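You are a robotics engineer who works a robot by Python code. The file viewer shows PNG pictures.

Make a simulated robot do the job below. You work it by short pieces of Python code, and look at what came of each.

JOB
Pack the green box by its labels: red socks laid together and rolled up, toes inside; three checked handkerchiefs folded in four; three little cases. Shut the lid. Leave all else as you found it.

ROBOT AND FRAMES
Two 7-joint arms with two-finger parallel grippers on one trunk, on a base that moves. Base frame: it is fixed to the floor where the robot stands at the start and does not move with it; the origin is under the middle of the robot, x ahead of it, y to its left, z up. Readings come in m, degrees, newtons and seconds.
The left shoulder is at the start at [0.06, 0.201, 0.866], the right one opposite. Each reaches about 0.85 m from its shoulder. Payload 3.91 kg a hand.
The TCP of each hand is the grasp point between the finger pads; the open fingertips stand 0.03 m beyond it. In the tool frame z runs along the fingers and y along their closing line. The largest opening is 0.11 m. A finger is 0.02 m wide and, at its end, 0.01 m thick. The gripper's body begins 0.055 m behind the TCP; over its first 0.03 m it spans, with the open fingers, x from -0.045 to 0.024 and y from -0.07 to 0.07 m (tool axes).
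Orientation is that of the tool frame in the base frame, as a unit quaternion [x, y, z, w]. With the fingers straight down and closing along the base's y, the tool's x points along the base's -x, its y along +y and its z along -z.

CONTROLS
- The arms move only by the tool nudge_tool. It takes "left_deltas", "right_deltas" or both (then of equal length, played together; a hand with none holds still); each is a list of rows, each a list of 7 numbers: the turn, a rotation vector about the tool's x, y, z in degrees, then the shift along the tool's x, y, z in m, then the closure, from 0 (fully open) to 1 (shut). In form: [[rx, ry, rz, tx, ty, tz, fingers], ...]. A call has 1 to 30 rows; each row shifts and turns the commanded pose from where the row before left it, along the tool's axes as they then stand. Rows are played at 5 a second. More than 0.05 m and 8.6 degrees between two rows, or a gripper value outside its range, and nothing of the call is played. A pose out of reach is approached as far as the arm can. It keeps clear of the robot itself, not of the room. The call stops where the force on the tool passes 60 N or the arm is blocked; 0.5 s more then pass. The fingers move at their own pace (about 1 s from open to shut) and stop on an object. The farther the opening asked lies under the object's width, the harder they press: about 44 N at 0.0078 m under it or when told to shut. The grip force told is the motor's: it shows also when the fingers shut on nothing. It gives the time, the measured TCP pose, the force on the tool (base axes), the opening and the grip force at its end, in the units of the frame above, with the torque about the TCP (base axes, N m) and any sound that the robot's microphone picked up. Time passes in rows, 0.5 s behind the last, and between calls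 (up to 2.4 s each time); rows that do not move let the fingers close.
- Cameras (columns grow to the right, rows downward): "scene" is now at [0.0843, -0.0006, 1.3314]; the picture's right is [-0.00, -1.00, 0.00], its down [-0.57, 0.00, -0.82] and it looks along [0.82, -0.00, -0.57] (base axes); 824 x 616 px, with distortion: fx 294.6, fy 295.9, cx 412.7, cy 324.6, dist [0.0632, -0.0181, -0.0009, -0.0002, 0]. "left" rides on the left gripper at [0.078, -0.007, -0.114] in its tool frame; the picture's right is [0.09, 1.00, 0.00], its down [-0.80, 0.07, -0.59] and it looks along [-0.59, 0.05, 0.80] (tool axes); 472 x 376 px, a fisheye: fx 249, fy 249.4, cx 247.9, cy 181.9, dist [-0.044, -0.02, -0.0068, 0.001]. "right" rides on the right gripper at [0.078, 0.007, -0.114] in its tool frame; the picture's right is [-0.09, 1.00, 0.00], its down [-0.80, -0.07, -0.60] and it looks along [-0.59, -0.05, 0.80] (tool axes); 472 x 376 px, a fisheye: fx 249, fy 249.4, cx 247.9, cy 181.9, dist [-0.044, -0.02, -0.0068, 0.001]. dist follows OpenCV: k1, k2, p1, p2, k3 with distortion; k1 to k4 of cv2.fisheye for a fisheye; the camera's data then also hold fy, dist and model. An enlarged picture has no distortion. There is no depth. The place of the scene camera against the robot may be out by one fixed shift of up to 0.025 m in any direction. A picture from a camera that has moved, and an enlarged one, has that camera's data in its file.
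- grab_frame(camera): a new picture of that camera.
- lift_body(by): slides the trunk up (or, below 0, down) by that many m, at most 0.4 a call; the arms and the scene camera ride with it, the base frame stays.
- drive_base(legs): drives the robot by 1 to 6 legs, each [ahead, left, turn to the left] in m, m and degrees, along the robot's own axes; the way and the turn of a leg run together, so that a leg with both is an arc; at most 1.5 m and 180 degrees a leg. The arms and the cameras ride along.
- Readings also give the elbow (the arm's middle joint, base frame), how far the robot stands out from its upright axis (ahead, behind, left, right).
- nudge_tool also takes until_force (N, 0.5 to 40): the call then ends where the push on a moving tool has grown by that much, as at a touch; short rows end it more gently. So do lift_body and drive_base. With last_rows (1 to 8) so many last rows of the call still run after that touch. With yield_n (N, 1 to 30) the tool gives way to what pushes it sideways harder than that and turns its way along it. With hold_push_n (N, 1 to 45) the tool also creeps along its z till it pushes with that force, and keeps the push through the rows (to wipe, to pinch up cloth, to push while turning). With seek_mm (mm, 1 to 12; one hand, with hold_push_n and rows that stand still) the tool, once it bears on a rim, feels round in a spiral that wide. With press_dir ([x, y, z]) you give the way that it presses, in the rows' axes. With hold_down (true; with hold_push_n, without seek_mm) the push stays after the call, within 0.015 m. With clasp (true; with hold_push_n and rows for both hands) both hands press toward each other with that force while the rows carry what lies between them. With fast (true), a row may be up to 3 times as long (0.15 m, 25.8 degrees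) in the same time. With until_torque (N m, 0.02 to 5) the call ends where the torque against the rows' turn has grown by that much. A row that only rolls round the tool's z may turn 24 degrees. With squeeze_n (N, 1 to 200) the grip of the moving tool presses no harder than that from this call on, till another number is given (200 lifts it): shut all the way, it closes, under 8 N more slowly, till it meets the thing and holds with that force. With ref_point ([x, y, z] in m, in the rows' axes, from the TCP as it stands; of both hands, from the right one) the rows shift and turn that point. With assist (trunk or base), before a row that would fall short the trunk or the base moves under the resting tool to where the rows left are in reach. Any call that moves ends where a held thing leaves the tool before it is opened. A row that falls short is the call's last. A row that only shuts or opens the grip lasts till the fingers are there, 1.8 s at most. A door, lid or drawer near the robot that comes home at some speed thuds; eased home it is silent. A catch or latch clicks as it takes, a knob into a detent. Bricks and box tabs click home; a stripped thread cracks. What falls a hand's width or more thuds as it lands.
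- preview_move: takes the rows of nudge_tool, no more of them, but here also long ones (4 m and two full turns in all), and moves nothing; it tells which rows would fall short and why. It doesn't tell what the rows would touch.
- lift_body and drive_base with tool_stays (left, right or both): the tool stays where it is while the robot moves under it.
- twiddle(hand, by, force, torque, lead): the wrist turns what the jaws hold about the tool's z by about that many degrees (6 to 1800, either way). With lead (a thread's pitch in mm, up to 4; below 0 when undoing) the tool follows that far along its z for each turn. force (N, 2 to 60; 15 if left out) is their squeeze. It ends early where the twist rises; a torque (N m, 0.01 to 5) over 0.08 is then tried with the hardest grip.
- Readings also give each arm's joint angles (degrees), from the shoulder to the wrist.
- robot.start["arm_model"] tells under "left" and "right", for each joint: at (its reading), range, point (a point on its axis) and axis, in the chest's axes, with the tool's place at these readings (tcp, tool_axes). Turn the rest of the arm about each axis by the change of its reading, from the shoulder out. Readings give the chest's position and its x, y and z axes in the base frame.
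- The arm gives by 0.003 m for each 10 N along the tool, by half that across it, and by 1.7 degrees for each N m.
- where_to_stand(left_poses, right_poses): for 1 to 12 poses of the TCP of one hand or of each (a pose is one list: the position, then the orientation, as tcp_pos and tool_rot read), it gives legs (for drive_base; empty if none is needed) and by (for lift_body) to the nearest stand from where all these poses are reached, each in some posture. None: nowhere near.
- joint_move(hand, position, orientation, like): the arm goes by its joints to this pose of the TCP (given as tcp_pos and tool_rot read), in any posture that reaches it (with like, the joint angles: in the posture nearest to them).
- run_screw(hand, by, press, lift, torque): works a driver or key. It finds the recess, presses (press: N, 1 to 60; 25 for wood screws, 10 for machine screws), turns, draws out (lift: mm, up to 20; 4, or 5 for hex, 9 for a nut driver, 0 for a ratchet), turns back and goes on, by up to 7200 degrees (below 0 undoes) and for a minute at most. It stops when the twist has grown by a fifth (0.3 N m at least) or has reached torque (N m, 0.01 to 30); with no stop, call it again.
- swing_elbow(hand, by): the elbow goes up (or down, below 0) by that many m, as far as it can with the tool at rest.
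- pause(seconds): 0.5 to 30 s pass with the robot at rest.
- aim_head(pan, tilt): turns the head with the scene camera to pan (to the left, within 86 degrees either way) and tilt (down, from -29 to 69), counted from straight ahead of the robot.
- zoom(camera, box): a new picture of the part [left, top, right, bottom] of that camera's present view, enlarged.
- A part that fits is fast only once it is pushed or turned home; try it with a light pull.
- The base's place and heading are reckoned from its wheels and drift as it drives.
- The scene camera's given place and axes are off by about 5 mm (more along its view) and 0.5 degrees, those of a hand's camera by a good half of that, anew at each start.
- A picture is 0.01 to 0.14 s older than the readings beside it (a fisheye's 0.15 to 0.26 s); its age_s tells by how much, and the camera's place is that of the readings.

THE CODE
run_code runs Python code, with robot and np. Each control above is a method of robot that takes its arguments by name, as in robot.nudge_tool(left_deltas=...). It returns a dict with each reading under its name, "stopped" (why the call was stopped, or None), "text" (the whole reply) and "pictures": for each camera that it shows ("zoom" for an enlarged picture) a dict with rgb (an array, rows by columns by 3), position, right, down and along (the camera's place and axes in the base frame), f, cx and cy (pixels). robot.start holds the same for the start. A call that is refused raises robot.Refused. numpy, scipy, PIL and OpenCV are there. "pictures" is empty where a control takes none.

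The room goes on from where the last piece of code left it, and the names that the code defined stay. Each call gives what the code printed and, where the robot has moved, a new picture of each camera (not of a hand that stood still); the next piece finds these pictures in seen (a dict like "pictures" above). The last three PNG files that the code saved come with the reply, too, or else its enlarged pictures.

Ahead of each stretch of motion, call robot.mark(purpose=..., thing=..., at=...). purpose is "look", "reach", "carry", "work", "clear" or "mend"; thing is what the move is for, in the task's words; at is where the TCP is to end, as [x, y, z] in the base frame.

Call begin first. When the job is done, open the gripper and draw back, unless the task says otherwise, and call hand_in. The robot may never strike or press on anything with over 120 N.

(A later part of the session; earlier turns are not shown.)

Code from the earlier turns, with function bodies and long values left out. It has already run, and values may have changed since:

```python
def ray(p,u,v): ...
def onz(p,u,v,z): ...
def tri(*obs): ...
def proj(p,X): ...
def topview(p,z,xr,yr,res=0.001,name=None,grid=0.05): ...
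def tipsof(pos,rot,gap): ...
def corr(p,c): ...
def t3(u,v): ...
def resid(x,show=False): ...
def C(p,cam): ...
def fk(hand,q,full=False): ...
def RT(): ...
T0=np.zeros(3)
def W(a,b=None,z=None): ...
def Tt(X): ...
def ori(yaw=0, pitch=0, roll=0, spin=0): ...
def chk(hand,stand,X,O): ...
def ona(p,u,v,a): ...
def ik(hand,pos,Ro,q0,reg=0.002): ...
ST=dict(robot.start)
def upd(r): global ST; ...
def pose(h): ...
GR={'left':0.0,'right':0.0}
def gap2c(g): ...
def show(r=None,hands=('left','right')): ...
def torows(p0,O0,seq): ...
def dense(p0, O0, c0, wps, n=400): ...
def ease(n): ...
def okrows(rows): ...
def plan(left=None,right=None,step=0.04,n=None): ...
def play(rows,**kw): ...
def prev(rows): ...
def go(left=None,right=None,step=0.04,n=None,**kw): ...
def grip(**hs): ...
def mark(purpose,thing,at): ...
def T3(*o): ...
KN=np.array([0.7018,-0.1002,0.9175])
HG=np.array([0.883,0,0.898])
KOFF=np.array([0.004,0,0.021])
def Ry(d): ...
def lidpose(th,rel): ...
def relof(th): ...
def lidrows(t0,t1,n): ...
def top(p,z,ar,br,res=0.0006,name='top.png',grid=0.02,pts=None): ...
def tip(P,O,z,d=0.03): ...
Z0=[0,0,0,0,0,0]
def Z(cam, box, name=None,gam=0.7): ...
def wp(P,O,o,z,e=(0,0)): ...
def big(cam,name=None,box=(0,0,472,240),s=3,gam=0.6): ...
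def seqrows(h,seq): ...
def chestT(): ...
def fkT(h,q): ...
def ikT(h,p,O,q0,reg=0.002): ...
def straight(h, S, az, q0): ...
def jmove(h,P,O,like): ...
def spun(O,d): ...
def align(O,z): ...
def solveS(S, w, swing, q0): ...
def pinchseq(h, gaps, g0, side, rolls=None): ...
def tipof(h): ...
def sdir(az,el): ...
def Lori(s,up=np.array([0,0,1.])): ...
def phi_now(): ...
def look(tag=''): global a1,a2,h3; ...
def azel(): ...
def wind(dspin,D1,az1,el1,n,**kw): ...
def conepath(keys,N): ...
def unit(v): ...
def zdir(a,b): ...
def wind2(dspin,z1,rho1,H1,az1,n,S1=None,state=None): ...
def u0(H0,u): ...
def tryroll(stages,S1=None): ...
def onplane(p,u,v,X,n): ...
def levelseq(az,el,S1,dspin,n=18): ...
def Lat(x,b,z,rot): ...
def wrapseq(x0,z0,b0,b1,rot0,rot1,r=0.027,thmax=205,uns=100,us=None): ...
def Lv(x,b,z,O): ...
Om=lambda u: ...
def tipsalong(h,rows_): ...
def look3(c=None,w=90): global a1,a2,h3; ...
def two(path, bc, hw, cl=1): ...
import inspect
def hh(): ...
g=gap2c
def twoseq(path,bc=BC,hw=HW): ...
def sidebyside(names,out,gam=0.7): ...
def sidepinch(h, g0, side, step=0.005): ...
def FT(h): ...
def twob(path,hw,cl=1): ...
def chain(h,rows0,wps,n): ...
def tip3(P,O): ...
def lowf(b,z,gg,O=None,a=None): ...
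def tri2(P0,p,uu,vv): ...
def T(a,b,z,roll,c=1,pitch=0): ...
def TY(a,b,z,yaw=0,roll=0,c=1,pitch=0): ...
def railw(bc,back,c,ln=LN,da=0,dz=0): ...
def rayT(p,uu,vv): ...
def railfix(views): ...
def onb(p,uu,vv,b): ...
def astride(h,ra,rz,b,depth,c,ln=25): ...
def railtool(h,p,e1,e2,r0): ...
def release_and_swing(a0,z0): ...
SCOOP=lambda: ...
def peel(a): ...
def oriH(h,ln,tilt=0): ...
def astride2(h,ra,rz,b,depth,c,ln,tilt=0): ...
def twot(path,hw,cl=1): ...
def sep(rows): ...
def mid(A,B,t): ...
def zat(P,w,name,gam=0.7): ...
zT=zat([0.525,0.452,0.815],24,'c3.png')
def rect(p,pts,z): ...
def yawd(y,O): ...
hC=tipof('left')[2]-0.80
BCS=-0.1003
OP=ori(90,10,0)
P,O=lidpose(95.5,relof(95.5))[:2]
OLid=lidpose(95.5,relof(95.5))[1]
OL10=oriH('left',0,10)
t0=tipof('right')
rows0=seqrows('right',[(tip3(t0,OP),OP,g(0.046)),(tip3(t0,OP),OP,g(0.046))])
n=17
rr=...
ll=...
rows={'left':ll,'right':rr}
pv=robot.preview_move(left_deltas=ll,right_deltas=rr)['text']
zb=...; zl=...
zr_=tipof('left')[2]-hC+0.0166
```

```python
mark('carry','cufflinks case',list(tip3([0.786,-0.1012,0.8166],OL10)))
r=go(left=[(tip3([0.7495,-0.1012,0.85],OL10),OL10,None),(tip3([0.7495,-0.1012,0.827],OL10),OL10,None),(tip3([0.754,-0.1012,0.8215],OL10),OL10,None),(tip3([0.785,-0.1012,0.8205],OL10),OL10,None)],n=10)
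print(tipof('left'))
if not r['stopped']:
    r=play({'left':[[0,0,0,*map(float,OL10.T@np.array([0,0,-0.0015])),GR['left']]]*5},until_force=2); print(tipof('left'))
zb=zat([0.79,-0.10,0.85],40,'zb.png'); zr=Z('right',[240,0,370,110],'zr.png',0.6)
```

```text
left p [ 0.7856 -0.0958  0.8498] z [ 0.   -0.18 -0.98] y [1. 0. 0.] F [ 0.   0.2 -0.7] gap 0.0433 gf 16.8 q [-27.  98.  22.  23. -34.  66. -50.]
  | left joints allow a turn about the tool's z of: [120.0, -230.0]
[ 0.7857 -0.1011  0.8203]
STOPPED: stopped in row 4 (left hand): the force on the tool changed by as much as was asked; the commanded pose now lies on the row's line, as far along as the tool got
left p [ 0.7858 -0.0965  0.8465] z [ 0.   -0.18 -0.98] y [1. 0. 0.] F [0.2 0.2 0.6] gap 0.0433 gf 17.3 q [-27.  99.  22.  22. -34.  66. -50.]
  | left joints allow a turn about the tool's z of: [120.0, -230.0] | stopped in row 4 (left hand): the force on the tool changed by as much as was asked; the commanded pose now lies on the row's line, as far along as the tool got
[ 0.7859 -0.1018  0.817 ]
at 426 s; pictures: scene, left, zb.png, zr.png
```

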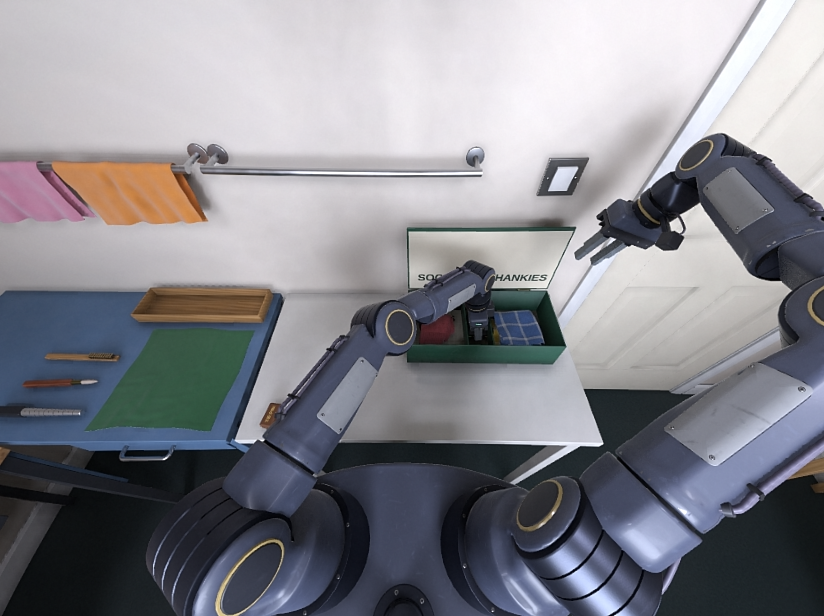

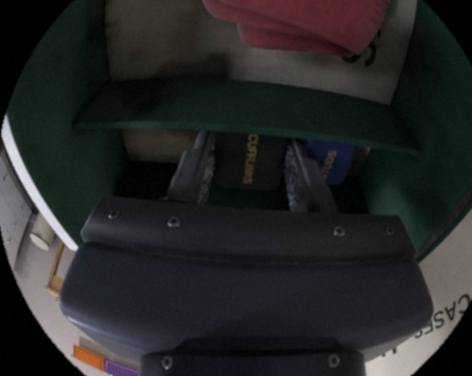

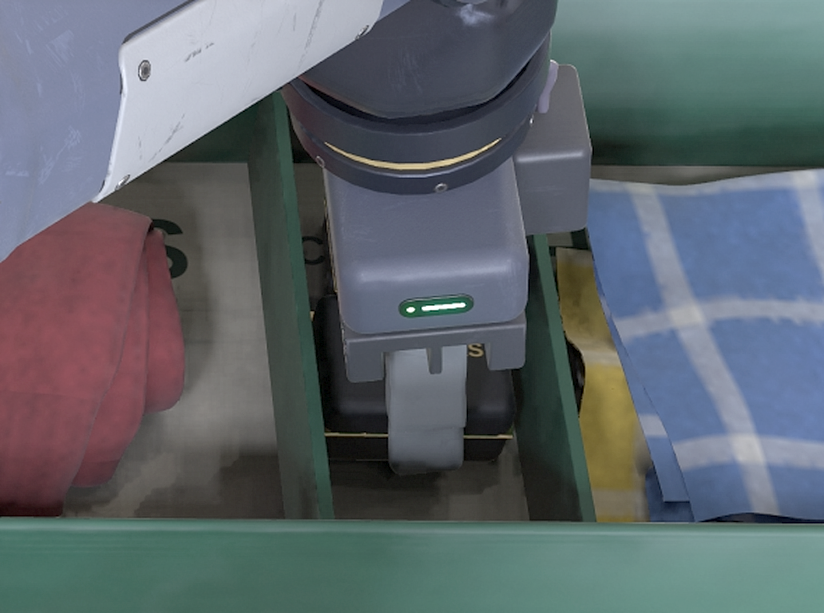

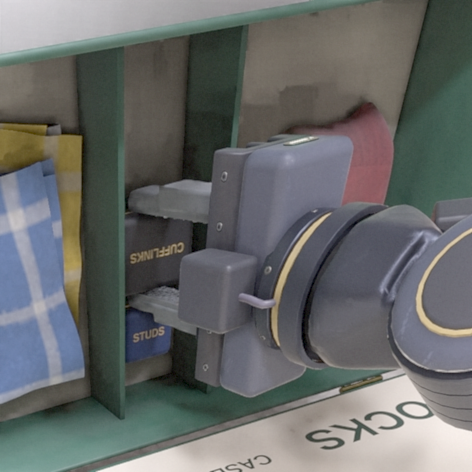

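```python
mark('clear','cufflinks case',[0.78,-0.09,0.95])
t0=tipof('left'); OTp=ori(-10.3); pT=np.array([0.5235,0.4465,0.8115])
rows0=seqrows('left',[(tip3(t0,OL10),OL10,g(0.052)),(tip3(t0,OL10),OL10,g(0.052))])
ll=chain('left',rows0,[(tip3(t0+[0,0.008,0.05],OL10),OL10,g(0.052)),(tip3([0.765,-0.05,0.93],oriH('left',0,9)),oriH('left',0,9),g(0.052)),(tip3([0.66,0.20,0.945],ori(-55,3,0)),ori(-55,3,0),g(0.052)),(tip3([0.535,0.425,0.895],ori(-14)),ori(-14),g(0.052)),(tip3(pT+[0,0,0.035],OTp),OTp,g(0.052))],22)
pv=robot.preview_move(left_deltas=ll)['text']; print(pv,okrows(ll))
if pv.startswith('every') and okrows(ll):
    mark('reach','tie pin case',list(tip3(pT,OTp)))
    r=play({'left':ll})
    zl=Z('left',[160,30,340,210],'zl.png',0.6)
    sc=C(robot.grab_frame(camera='scene')['pictures']['scene'],'scene'); zb=zat([0.78,-0.10,0.83],70,'zb.png')
```

```text
every row is in reach True
left p [0.5244 0.4473 0.8775] z [-0.01 -0.   -1.  ] y [ 0.18  0.98 -0.  ] F [0.1 0.5 0. ] gap 0.0523 gf 0.0 q [ 18.  33. -14. 125. -36.  16.  -7.]
  | left joints allow a turn about the tool's z of: [200.0, -280.0]
at 432 s; pictures: scene, left, zl.png, zb.png
```

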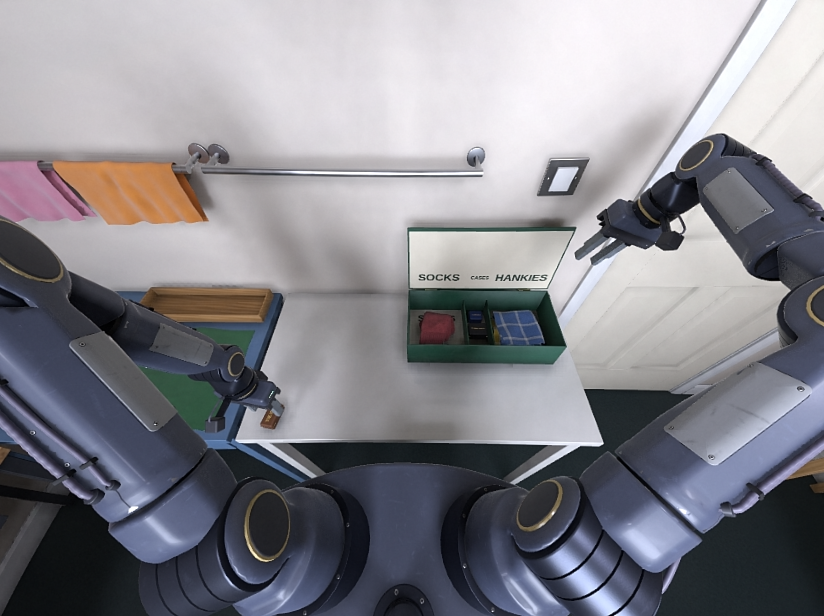

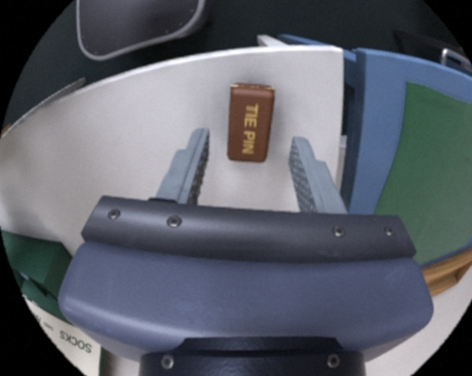

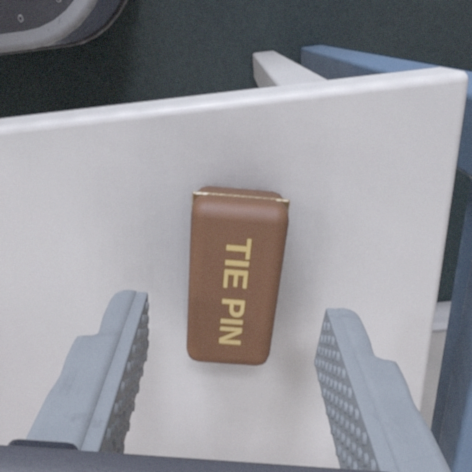

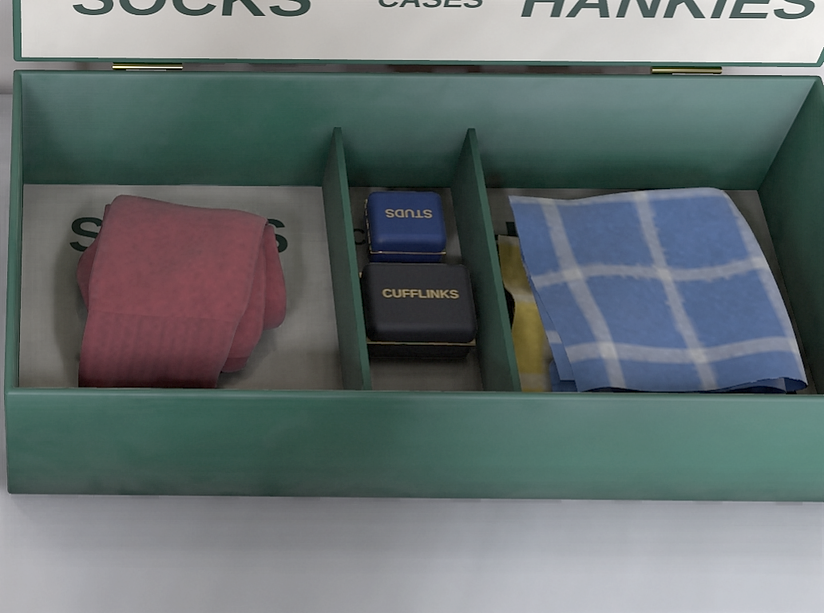

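```python
k1=T3((zl,192,192),(zT,455,1141-613)); k2=T3((zl,290,201),(zT,269,1103-613)); print(k1,k2)
print('text',T3((zl,251,239),(zT,341,1033-613)))
for zz in (0.812,0.814,0.816):
    e1=Tt(onz(zl,192,192,zz)); e2=Tt(onz(zl,290,201,zz)); d=unit(e2-e1); print(zz,np.round((e1+e2)/2+0.03*np.array([d[1],-d[0],0]),4),np.linalg.norm(e2-e1),np.degrees(np.arctan2(d[1],d[0])))
```

```text
(array([0.4915, 0.4372, 0.8144]), [0.0003, 0.0003]) (array([0.4971, 0.4687, 0.815 ]), [0.0001, 0.0001])
text (array([0.5049, 0.4551, 0.8257]), [0.0003, 0.0003])
0.812 [0.5243 0.4475 0.812 ] 0.032539950829284056 79.41638286674159
0.814 [0.5238 0.4475 0.814 ] 0.03217494324904545 79.41638286674174
0.816 [0.5233 0.4475 0.816 ] 0.0318099356688068 79.41638286674177
at 432 s; pictures: none, as the robot has not moved
```

```python
OTp=ori(-10.5); pT=np.array([0.5237,0.4473,0.812])
r=go(left=[(tip3(pT,OTp),OTp,g(0.046))],n=4)
r=play({'left':[Z0+[g(0.02)]]},squeeze_n=20)
hT=tipof('left')[2]-0.80; print(hT)
Ov=ori(-90)
mark('carry','tie pin case',list(tip3([0.732,BCS,0.88],Ov)))
r=go(left=[(tip3([0.525,0.445,0.855],OTp),OTp,None),(tip3([0.56,0.37,0.92],ori(-24)),ori(-24),None),(tip3([0.67,0.12,0.945],ori(-68)),ori(-68),None),(tip3([0.727,-0.08,0.93],Ov),Ov,None),(tip3([0.732,BCS,0.88],Ov),Ov,None)],step=0.036)
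print(tipof('left'))
sc=C(robot.grab_frame(camera='scene')['pictures']['scene'],'scene')
zb=zat([0.745,-0.10,0.87],36,'zb.png'); zl=Z('left',[130,30,370,230],'zl.png',0.6); zr=Z('right',[260,0,370,90],'zr.png',0.6)
```

```text
left p [0.5236 0.4469 0.8422] z [ 0. -0. -1.] y [0.18 0.98 0.  ] F [-0.   0.7  0. ] gap 0.0452 gf 0.2 q [ 17.  40. -18. 123. -38.   9.  -5.]
  | left joints allow a turn about the tool's z of: [200.0, -280.0]
left p [0.5238 0.4476 0.8423] z [ 0.01  0.   -1.  ] y [0.18 0.98 0.  ] F [-0.2  0.9  1.5] gap 0.0312 gf 16.9 q [ 17.  40. -18. 123. -38.   9.  -5.]
  | left joints allow a turn about the tool's z of: [200.0, -280.0]
0.01230059941796513
left p [ 0.7345 -0.0996  0.909 ] z [-0. -0. -1.] y [ 1.  0. -0.] F [0.  0.4 0.1] gap 0.0312 gf 17.5 q [-33.  88.  18.  38. -36.  72. -38.]
  | left joints allow a turn about the tool's z of: [140.0, -220.0]
[ 0.7345 -0.0996  0.879 ]
at 440 s; pictures: scene, left, zb.png, zl.png, zr.png
```

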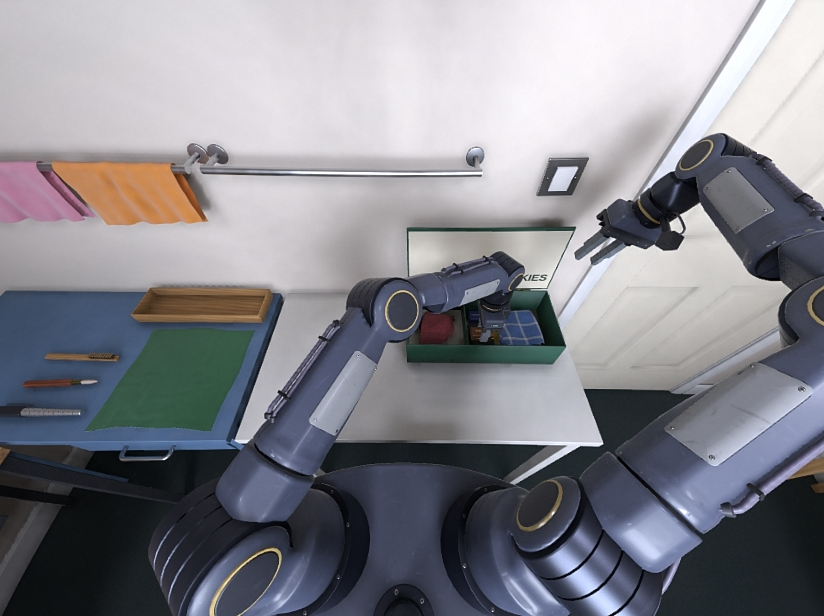

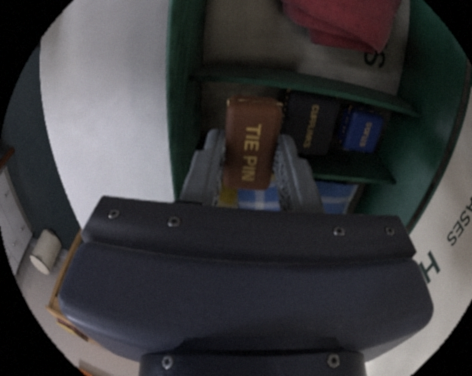

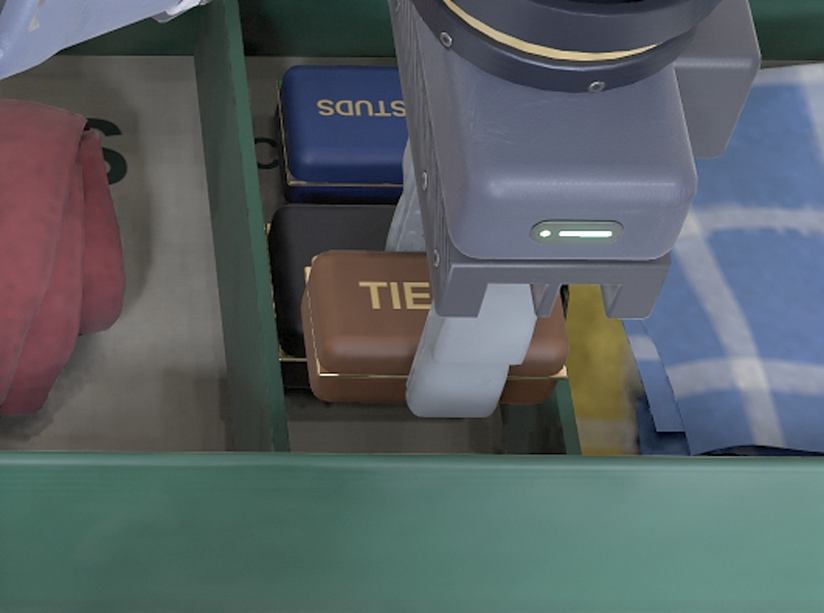

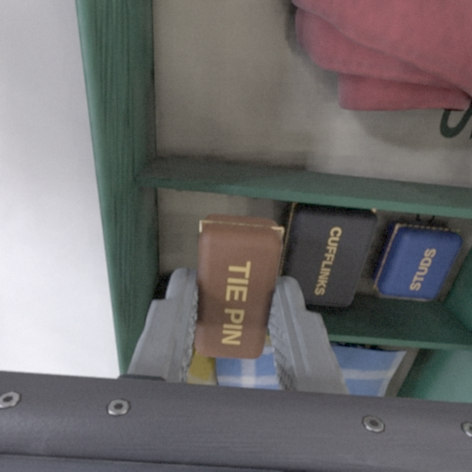

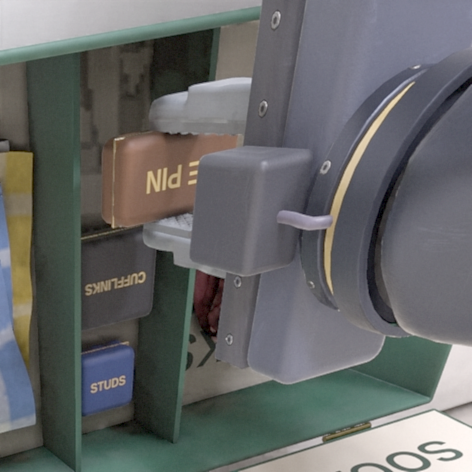

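```python
zr_=tipof('left')[2]-hT+0.0147
print('case rim',np.round(Tt(onz(zb,317,375,zr_)),4),np.round(Tt(onz(zb,568,378,zr_)),4),'hand',np.round(Tt(onz(zl,200,221,zr_)),4),np.round(Tt(onz(zl,285,228,zr_)),4))
print('div L inner',np.round(Tt(onz(zb,289,450,0.857)),4),'div R inner',np.round(Tt(onz(zb,566,450,0.857)),4),np.round(Tt(onz(zb,582,450,0.857)),4))
print('hand div L',np.round(Tt(onz(zl,240,196,0.857)),4))
print('cuff near',np.round(Tt(onz(zb,279,358,0.8206)),4),np.round(Tt(onz(zl,291,204,0.8206)),4),'front rim',np.round(Tt(onz(zb,400,453,0.897)),4))
```

```text
case rim [ 0.72   -0.0691  0.8814] [ 0.7198 -0.1297  0.8814] hand [ 0.72   -0.0684  0.8814] [ 0.7528 -0.0681  0.8814]
div L inner [ 0.7138 -0.0654  0.857 ] div R inner [ 0.7146 -0.1338  0.857 ] [ 0.7147 -0.1377  0.857 ]
hand div L [ 0.7354 -0.0641  0.857 ]
cuff near [ 0.7654 -0.0732  0.8206] [ 0.7646 -0.0748  0.8206] front rim [ 0.6882 -0.0827  0.897 ]
at 440 s; pictures: none, as the robot has not moved
```

```python
mark('carry','tie pin case',list(tip3([0.7315,-0.0996,0.8165],Ov)))
r=go(left=[(tip3([0.7315,-0.0996,0.868],Ov),Ov,None),(tip3([0.7315,-0.0996,0.8145],Ov),Ov,None)],n=12,until_force=3)
print(tipof('left'))
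zb=zat([0.745,-0.10,0.85],36,'zb.png'); zr=Z('right',[260,0,370,90],'zr.png',0.6)
```

```text
STOPPED: stopped in row 12 (left hand): the force on the tool changed by as much as was asked; the commanded pose now lies on the row's line, as far along as the tool got
left p [ 0.7314 -0.0998  0.8472] z [ 0.    0.01 -1.  ] y [1. 0. 0.] F [0.3 0.4 0.7] gap 0.0312 gf 17.0 q [-32.  94.  16.  35. -36.  67. -38.]
  | left joints allow a turn about the tool's z of: [140.0, -220.0] | stopped in row 12 (left hand): the force on the tool changed by as much as was asked; the commanded pose now lies on the row's line, as far along as the tool got
[ 0.7314 -0.0996  0.8172]
at 443 s; pictures: scene, left, zb.png, zr.png
```

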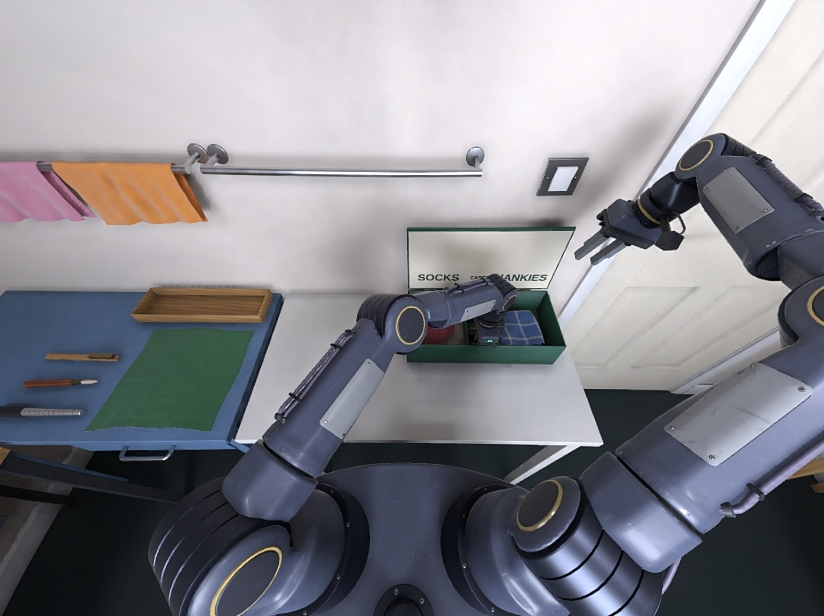

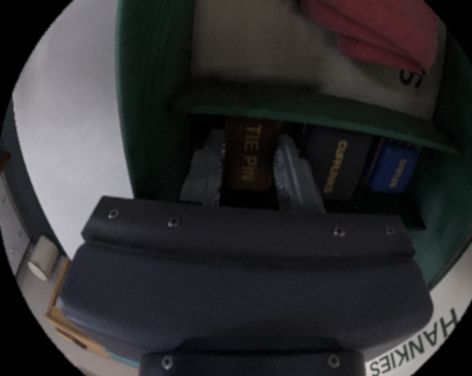

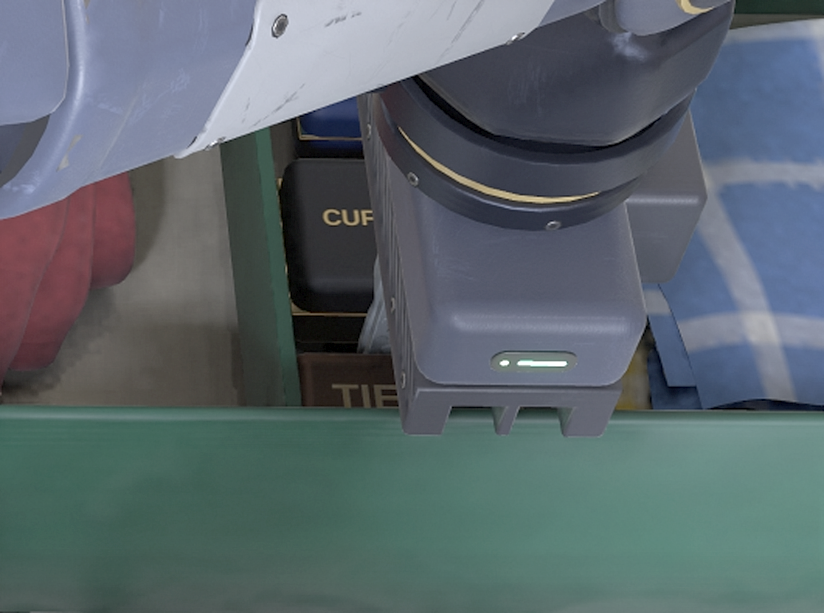

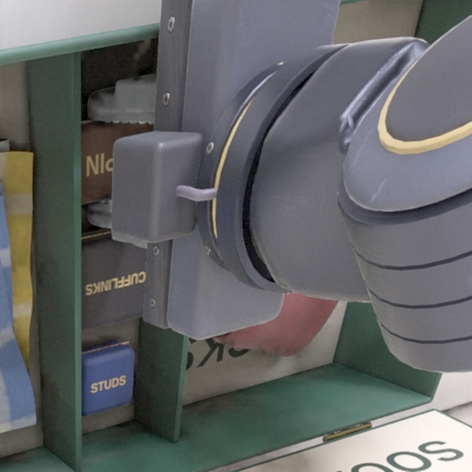

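```python
zs=Z('scene',[395,205,595,305],'zs.png',0.8); zr=Z('right',[190,70,472,260],'zr.png',0.7); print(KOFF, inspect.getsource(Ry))
```

```text
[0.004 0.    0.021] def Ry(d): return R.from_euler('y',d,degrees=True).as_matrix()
at 443 s; pictures: zs.png, zr.png
```

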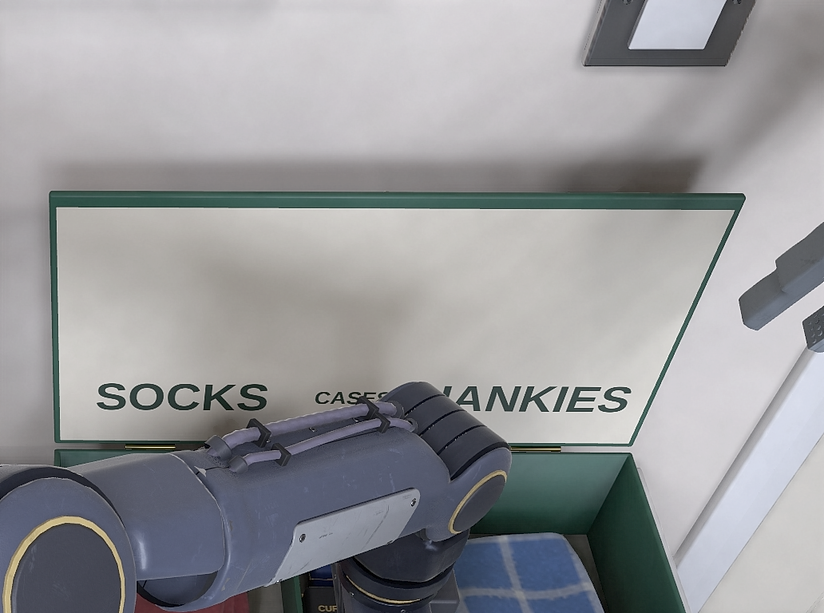

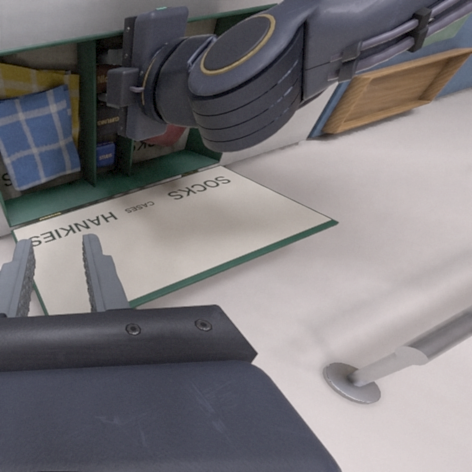

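```python
c=T3((zs,57,208),(zr,331,219)); c0=T3((zs,59,440),(zr,219,165)); print(c,c0)
v=c[0]-c0[0]; print('angle',90+np.degrees(np.arctan2(v[0],v[2])))
print(T3((zs,50,192),(zr,338,223)))
```

```text
(array([0.9002, 0.1054, 1.0911]), [0.0012, 0.0012]) (array([0.8871, 0.1062, 0.8986]), [0.0019, 0.0019])
angle 93.8829358101317
(array([0.9039, 0.1096, 1.0993]), [0.0016, 0.0016])
at 443 s; pictures: none, as the robot has not moved
```

```python
mark('clear','tie pin case',[0.58,0.33,1.05])
t0=tipof('left')
rows0=seqrows('left',[(tip3(t0,Ov),Ov,g(0.039)),(tip3(t0,Ov),Ov,g(0.039))])
n=20
ll=chain('left',rows0,[(tip3(t0+[0,0,0.06],Ov),Ov,g(0.039)),(tip3([0.725,-0.06,0.935],Ov),Ov,g(0.045)),([0.66,0.14,1.02],ori(-65),g(0.07)),([0.58,0.33,1.05],ori(-40),0)],n)
TH=95.0
Pg,Og=lidpose(TH,relof(TH)); pre=Pg-Og[:,2]*0.055-Og[:,0]*0.002
rr=chain('right',[Z0+[GR['right']]]*9,[([0.84,-0.21,1.175],Og,g(0.034)),(pre+np.array([-0.004,-0.008,0.015]),Og,g(0.034)),(pre,Og,g(0.034))],n+2-9)
rows={'left':ll,'right':rr}; print(okrows(ll),okrows(rr),sep(rows))
pv=robot.preview_move(left_deltas=ll,right_deltas=rr)['text']; print(pv)
if pv.startswith('every') and okrows(ll) and okrows(rr):
    mark('reach','lid of the green box',list(pre))
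    r=play(rows)
    zr=Z('right',[170,50,330,210],'zr.png',0.7)
    sc=C(robot.grab_frame(camera='scene')['pictures']['scene'],'scene'); zb=zat([0.78,-0.10,0.84],85,'zb.png')
```

```text
True False [0.3468 0.3468 0.3339 0.3102 0.2912 0.2855 0.292  0.3054 0.3244 0.322
 0.2972 0.2753 0.2559 0.239  0.2259 0.2189 0.219  0.2265 0.2409 0.2641
 0.2786 0.2751]
right hand would fall short: row 19, 20, 21, 22 (row 19: joint 4 at its end (1 is at the shoulder); short by 0.047 m and 3.0 degrees; no clear posture reaches the last pose from here; it does with the base 0.141 m ahead and 0.141 to the left; with assist the robot looks for a place from which the rows are in reach)
at 443 s; pictures: scene
```

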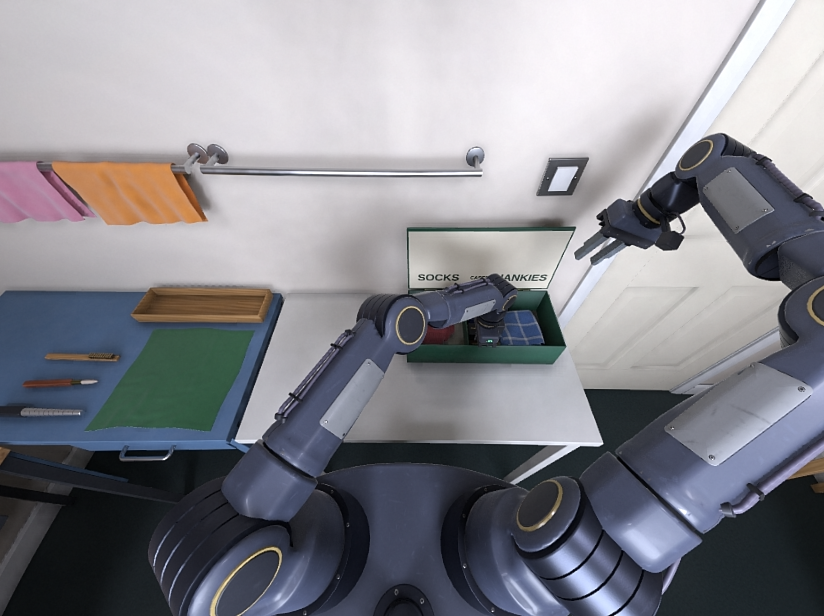

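```python
print(np.round(np.array(rr),4)); print(Pg,pre,pose('right'))
sh=np.array([0.265,-0.10,1.136])
for P in (Pg,pre): print(np.linalg.norm(P-0.205*Og[:,2]-sh))
```

```text
[[ 0.      0.      0.      0.      0.      0.      0.6909]
 [ 0.      0.      0.      0.      0.      0.      0.6909]
 [ 0.      0.      0.      0.      0.      0.      0.6909]
 [ 0.      0.      0.      0.      0.      0.      0.6909]
 [ 0.      0.      0.      0.      0.      0.      0.6909]
 [ 0.      0.      0.      0.      0.      0.      0.6909]
 [ 0.      0.      0.      0.      0.      0.      0.6909]
 [ 0.      0.      0.      0.      0.      0.      0.6909]
 [ 0.      0.      0.      0.      0.      0.      0.6909]
 [-0.2741  0.5951 -1.7059  0.0019  0.0325  0.0046  0.6909]
 [-0.5483  1.1903 -3.4118  0.0015  0.0643  0.0114  0.6909]
 [-0.5483  1.1903 -3.4118 -0.0029  0.0632  0.0143  0.6909]
 [-0.5483  1.1903 -3.4118 -0.0072  0.0619  0.0168  0.6909]
 [-0.5483  1.1903 -3.4118 -0.0115  0.0603  0.019   0.6909]
 [-0.5483  1.1903 -3.4118 -0.0158  0.0586  0.0207  0.6909]
 [-0.5483  1.1903 -3.4118 -0.0199  0.0567  0.022   0.6909]
 [-0.5483  1.1903 -3.4118 -0.0239  0.0547  0.023   0.6909]
 [-0.5483  1.1903 -3.4118 -0.0278  0.0525  0.0235  0.6909]
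 [-0.5483  1.1903 -3.4118 -0.0316  0.0502  0.0237  0.6909]
 [-0.1333  0.2894 -0.8295 -0.0392  0.0491  0.0274  0.6909]
 [ 0.      0.      0.     -0.0242  0.0303  0.024   0.6909]
 [ 0.      0.      0.     -0.0021  0.0048  0.0196  0.6909]]
[ 0.9184 -0.1075  1.0969] [ 0.9105 -0.1258  1.1482] (array([ 0.4554, -0.7017,  1.1297]), array([[-0.7492,  0.5738,  0.3309],
       [ 0.6458,  0.7438,  0.1725],
       [-0.1471,  0.3429, -0.9278]]))
0.6393904353179701
0.6483737180553456
at 443 s; pictures: none, as the robot has not moved
```

```python
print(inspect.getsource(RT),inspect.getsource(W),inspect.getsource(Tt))
print(ST['right_tcp_pos'],ST['left_tcp_pos'])
for P,Q in ((ST['right_tcp_pos'],[0.7809,-0.3]),(ST['left_tcp_pos'],[0.7314,-0.0998])):
    print(np.degrees(np.arctan2(P[1],P[0])-np.arctan2(Q[1],Q[0])),np.hypot(*P[:2]),np.hypot(*Q))
```

```text
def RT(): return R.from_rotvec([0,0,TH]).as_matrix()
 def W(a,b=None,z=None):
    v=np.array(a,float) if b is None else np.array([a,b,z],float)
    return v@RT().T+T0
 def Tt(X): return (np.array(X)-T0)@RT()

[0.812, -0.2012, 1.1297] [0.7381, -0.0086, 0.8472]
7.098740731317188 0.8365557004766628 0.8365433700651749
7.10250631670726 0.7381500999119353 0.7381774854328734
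at 443 s; pictures: none, as the robot has not moved
```

```python
TH=np.radians(7.1); print(T0, pose('right')[0], pose('left')[0])
t0=tipof('left')
rows0=seqrows('left',[(tip3(t0,Ov),Ov,g(0.039)),(tip3(t0,Ov),Ov,g(0.039))])
n=20
ll=chain('left',rows0,[(tip3(t0+[0,0,0.06],Ov),Ov,g(0.039)),(tip3([0.725,-0.06,0.935],Ov),Ov,g(0.045)),([0.66,0.14,1.02],ori(-65),g(0.07)),([0.58,0.33,1.05],ori(-40),0)],n)
LA=95.0
Pg,Og=lidpose(LA,relof(LA))
# a little more lean toward me keeps the wrist well inside its reach on the way in
pre=Pg-Og[:,2]*0.05-Og[:,0]*0.001
rr=chain('right',[Z0+[GR['right']]]*9,[([0.835,-0.215,1.168],Og,g(0.034)),(pre+np.array([-0.012,-0.012,0.012]),Og,g(0.034)),(pre,Og,g(0.034))],n+2-9)
rows={'left':ll,'right':rr}; print(okrows(ll),okrows(rr),sep(rows),pre)
pv=robot.preview_move(left_deltas=ll,right_deltas=rr)['text']; print(pv)
```

```text
[0. 0. 0.] [ 0.7809 -0.3     1.1297] [ 0.7314 -0.0998  0.8472]
True True [0.3468 0.3468 0.3339 0.3102 0.2912 0.2855 0.292  0.3054 0.3244 0.3442
 0.3629 0.3827 0.4026 0.4213 0.4387 0.4565 0.4751 0.4949 0.5161 0.5389
 0.5566 0.565 ] [ 0.9104 -0.1241  1.1434]
every row is in reach
at 443 s; pictures: scene
```

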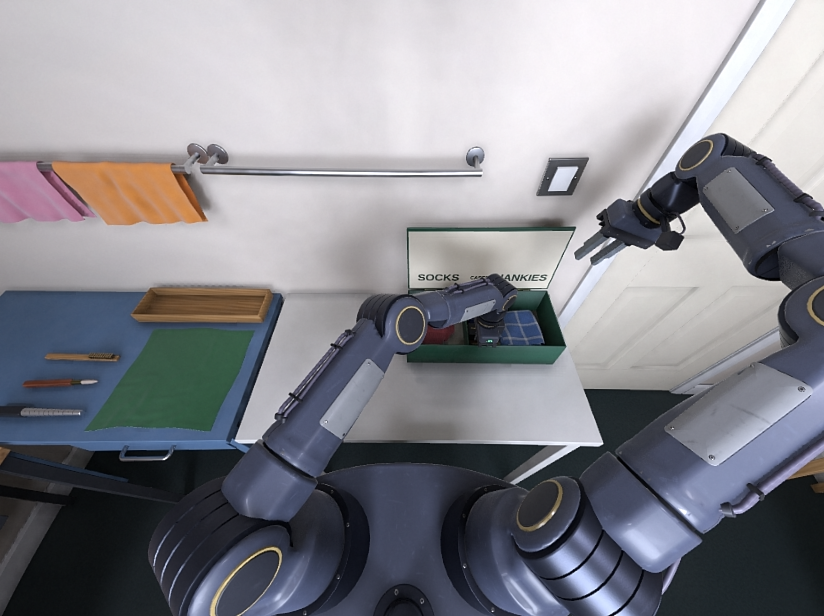

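```python
mark('reach','lid of the green box',list(pre))
r=play(rows)
zr=Z('right',[170,50,330,210],'zr.png',0.7)
sc=C(robot.grab_frame(camera='scene')['pictures']['scene'],'scene'); zb=zat([0.78,-0.10,0.84],85,'zb.png')
zl=Z('left',[0,60,260,330],'zl.png',0.7)
```

```text
left p [0.5826 0.3315 1.0494] z [ 0. -0. -1.] y [ 0.65  0.76 -0.  ] F [-0.1  0.3  0.3] gap 0.108 gf 0.0 q [  0.  14.   3. 117. -26.  53. -21.]
right p [ 0.9111 -0.1247  1.143 ] z [ 0.18  0.33 -0.93] y [0.03 0.94 0.34] F [0.4 0.  0.2] gap 0.0331 gf 0.1 q [  7.  64.  35.  16. -33.  93.   5.]
  | left joints allow a turn about the tool's z of: [160.0, -280.0] | right joints allow a turn about the tool's z of: [170.0, -180.0]
at 449 s; pictures: scene, right, left, zr.png, zb.png, zl.png
```

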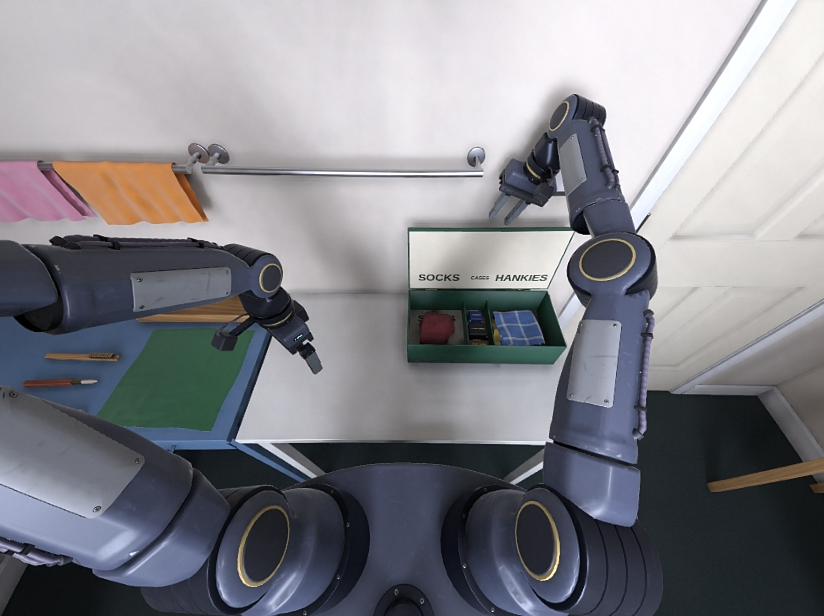

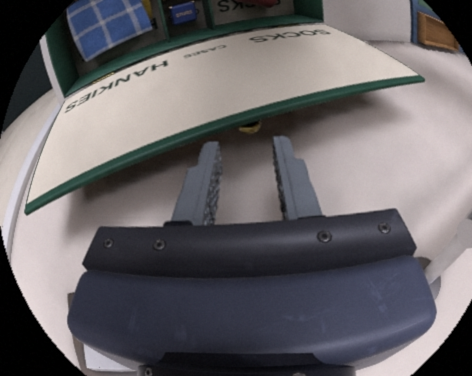

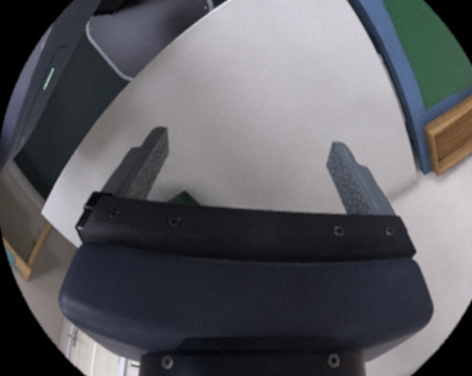

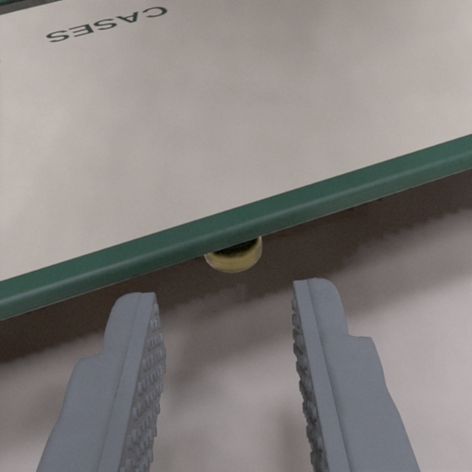

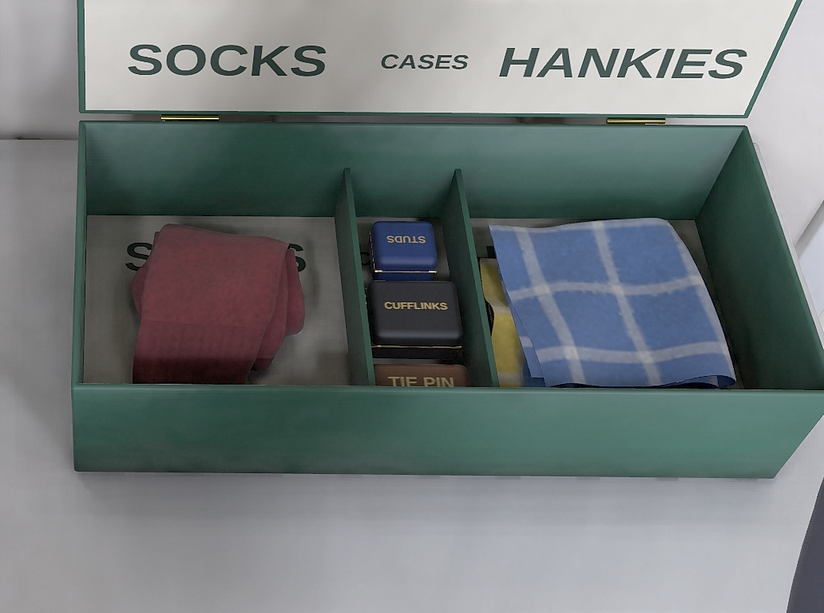

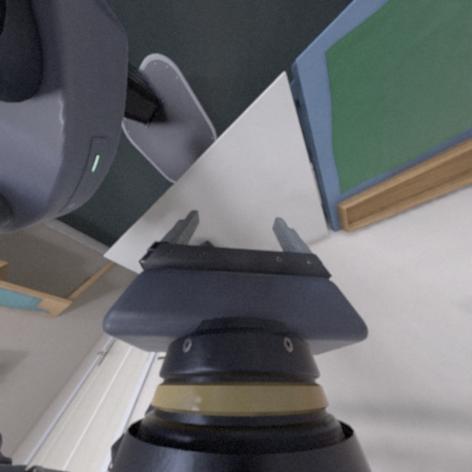

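```python
k=HG+Ry(LA)@(KN-HG); print(k,proj(zr,W(k)))
print('seen',np.round(Tt(onz(zr,233,253,k[2])),4),'lid outer edge',np.round(Tt(onz(zr,233,245,1.099)),4))
print('left edge',np.round(Tt(onz(zr,205,258,k[2])),4),'right edge',np.round(Tt(onz(zr,262,245,k[2])),4))
```

```text
[ 0.9182 -0.1002  1.0768] [[227.782  236.5335]]
seen [ 0.9244 -0.0993  1.0768] lid outer edge [ 0.9068 -0.1057  1.099 ]
left edge [ 0.923  -0.1084  1.0768] right edge [ 0.9249 -0.0895  1.0768]
at 449 s; pictures: none, as the robot has not moved
```

```python
LA=95.7; Pg,Og=lidpose(LA,relof(LA)); Pg=Pg+[0,0.0005,0]
mark('reach','lid of the green box',list(Pg))
r=go(right=[(Pg-Og[:,2]*0.03,Og,g(0.034)),(Pg,Og,g(0.034))],n=7,until_force=4)
if not r['stopped']:
    r=play({'right':[Z0+[1]]},squeeze_n=12)
zr=Z('right',[170,50,330,210],'zr.png',0.7)
```

```text
STOPPED: stopped in row 6 (right hand): the force on the tool changed by as much as was asked; the commanded pose now lies on the row's line, as far along as the tool got
right p [ 0.918  -0.1128  1.1131] z [ 0.17  0.32 -0.93] y [0.03 0.94 0.33] F [ 0.9 -0.5  1.3] gap 0.0331 gf 0.0 q [  7.  65.  34.  19. -33.  88.   6.]
  | right joints allow a turn about the tool's z of: [170.0, -180.0] | stopped in row 6 (right hand): the force on the tool changed by as much as was asked; the commanded pose now lies on the row's line, as far along as the tool got
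at 451 s; pictures: scene, right, zr.png
```

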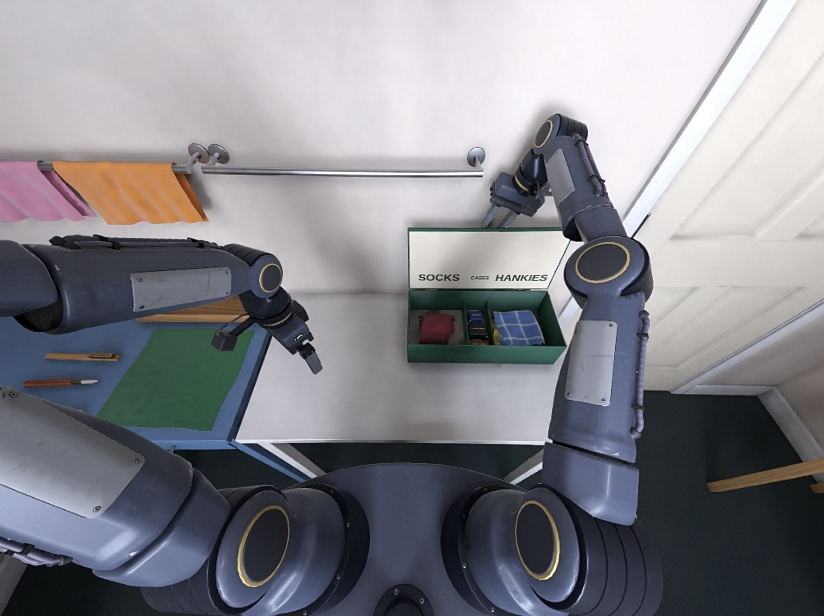

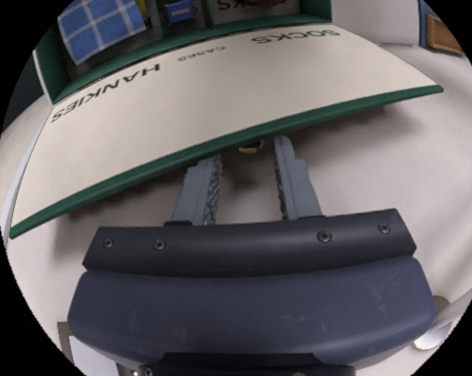

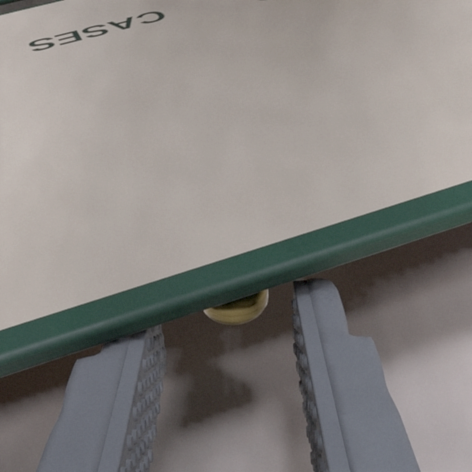

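```python
Pg2=Pg-Og[:,0]*0.003
p,O=pose('right')
r=go(right=[(p-Og[:,0]*0.003+Og[:,2]*0.001,Og,g(0.034)),(Pg2,Og,g(0.034))],n=6,until_force=4)
if not r['stopped']:
    r=play({'right':[Z0+[1]]},squeeze_n=12)
zr=Z('right',[170,70,330,230],'zr.png',0.7)
```

```text
STOPPED: stopped in row 4 (right hand): the force on the tool changed by as much as was asked; the commanded pose now lies on the row's line, as far along as the tool got
right p [ 0.9223 -0.1123  1.1125] z [ 0.17  0.33 -0.93] y [0.03 0.94 0.34] F [ 0.6 -0.2  0.1] gap 0.0331 gf 0.1 q [  6.  68.  34.  14. -33.  91.   4.]
  | right joints allow a turn about the tool's z of: [170.0, -170.0] | stopped in row 4 (right hand): the force on the tool changed by as much as was asked; the commanded pose now lies on the row's line, as far along as the tool got
at 453 s; pictures: scene, right, zr.png
```

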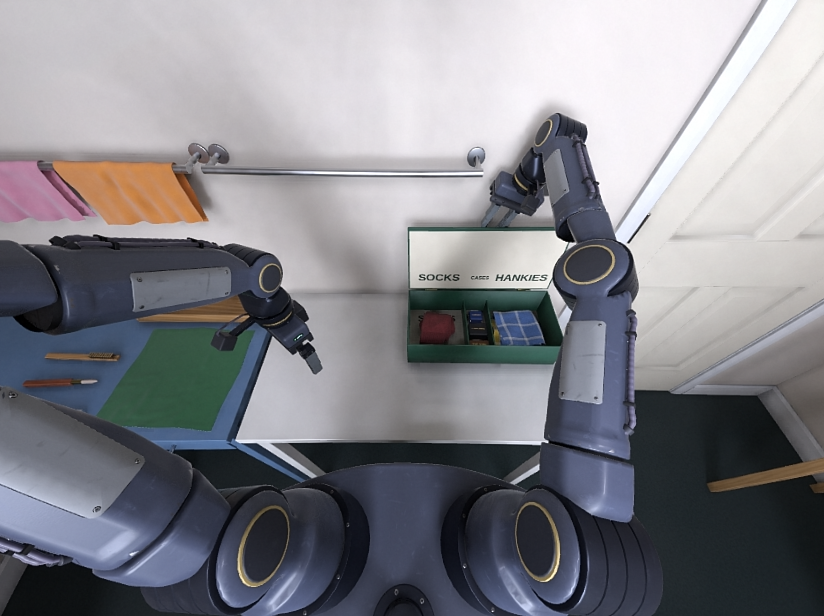

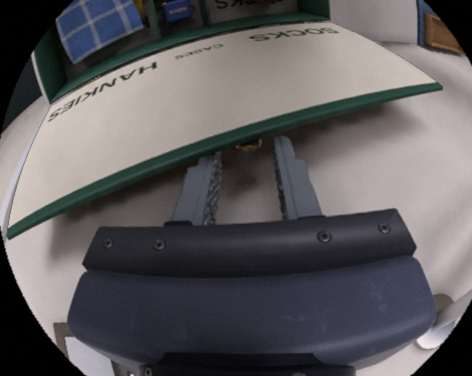

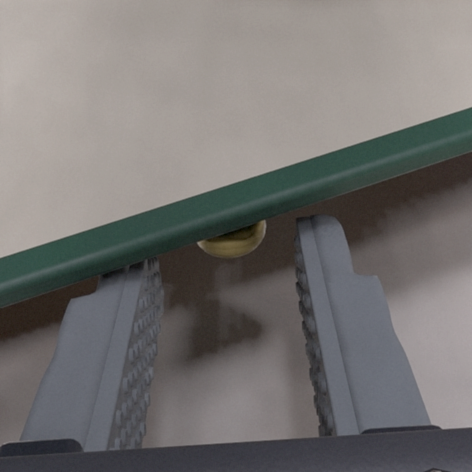

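```python
print('lid outer edge',np.round(Tt(onz(zr,233,233,1.099)),4),np.round(Tt(onz(zr,100,275,1.099)),4),'knob',np.round(Tt(onz(zr,232,240,1.0768)),4))
print(r['text'])
sc=C(robot.grab_frame(camera='scene')['pictures']['scene'],'scene'); zb=zat([0.91,-0.12,1.17],55,'zb.png',0.8)
zr2=Z('right',[160,125,240,205],'zr.png',0.6)
zl=Z('left',[0,180,130,330],'zl.png',0.7)
```

```text
lid outer edge [ 0.91   -0.1041  1.099 ] [ 0.9095 -0.1331  1.099 ] knob [ 0.9294 -0.0983  1.0768]
t: 452.5
left_tcp_pos: [0.5369, 0.4011, 1.0496]
left_tool_rot: [0.286, 0.958, -0.001, 0.001]
left_contact_force: [-0.2, 0.6, 0.1]
left_torque: [-0.09, -0.02, 0.01]
left_finger_gap: 0.108
left_grip_force: 0.1
left_joint angles: [0.3, 14.1, 3.4, 117.1, -26.3, 52.8, -21.0]
left_elbow: [0.291, 0.454, 1.443]
right_tcp_pos: [0.9291, 0.0026, 1.1125]
right_tool_rot: [-0.029, 0.981, 0.176, 0.071]
right_contact_force: [0.6, -0.1, 0.1]
right_torque: [0.0, 0.08, 0.01]
right_finger_gap: 0.0331
right_grip_force: 0.1
right_joint angles: [5.9, 67.5, 34.3, 14.0, -32.8, 90.6, 4.3]
right_elbow: [0.595, -0.1, 1.246]
right joints allow a turn about the tool's z of: [170.0, -170.0]
trunk travel left (down, up): [-0.58, 0.01]
robot x, y, heading: [0.1898, 0.1219, 7.5]
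stands out: [0.75, 0.29, 0.38, 0.35]
chest position: [0.1936, 0.1245, 1.1354]
chest axes: [[0.9912, 0.1321, -0.0023], [-0.1321, 0.9912, 0.0], [0.0023, 0.0003, 1.0]]
head pan, tilt: [0.1, 54.0]
stopped in row 4 (right hand): the force on the tool changed by as much as was asked; the commanded pose now lies on the row's line, as far along as the tool got
at 453 s; pictures: zb.png, zr.png, zl.png
```

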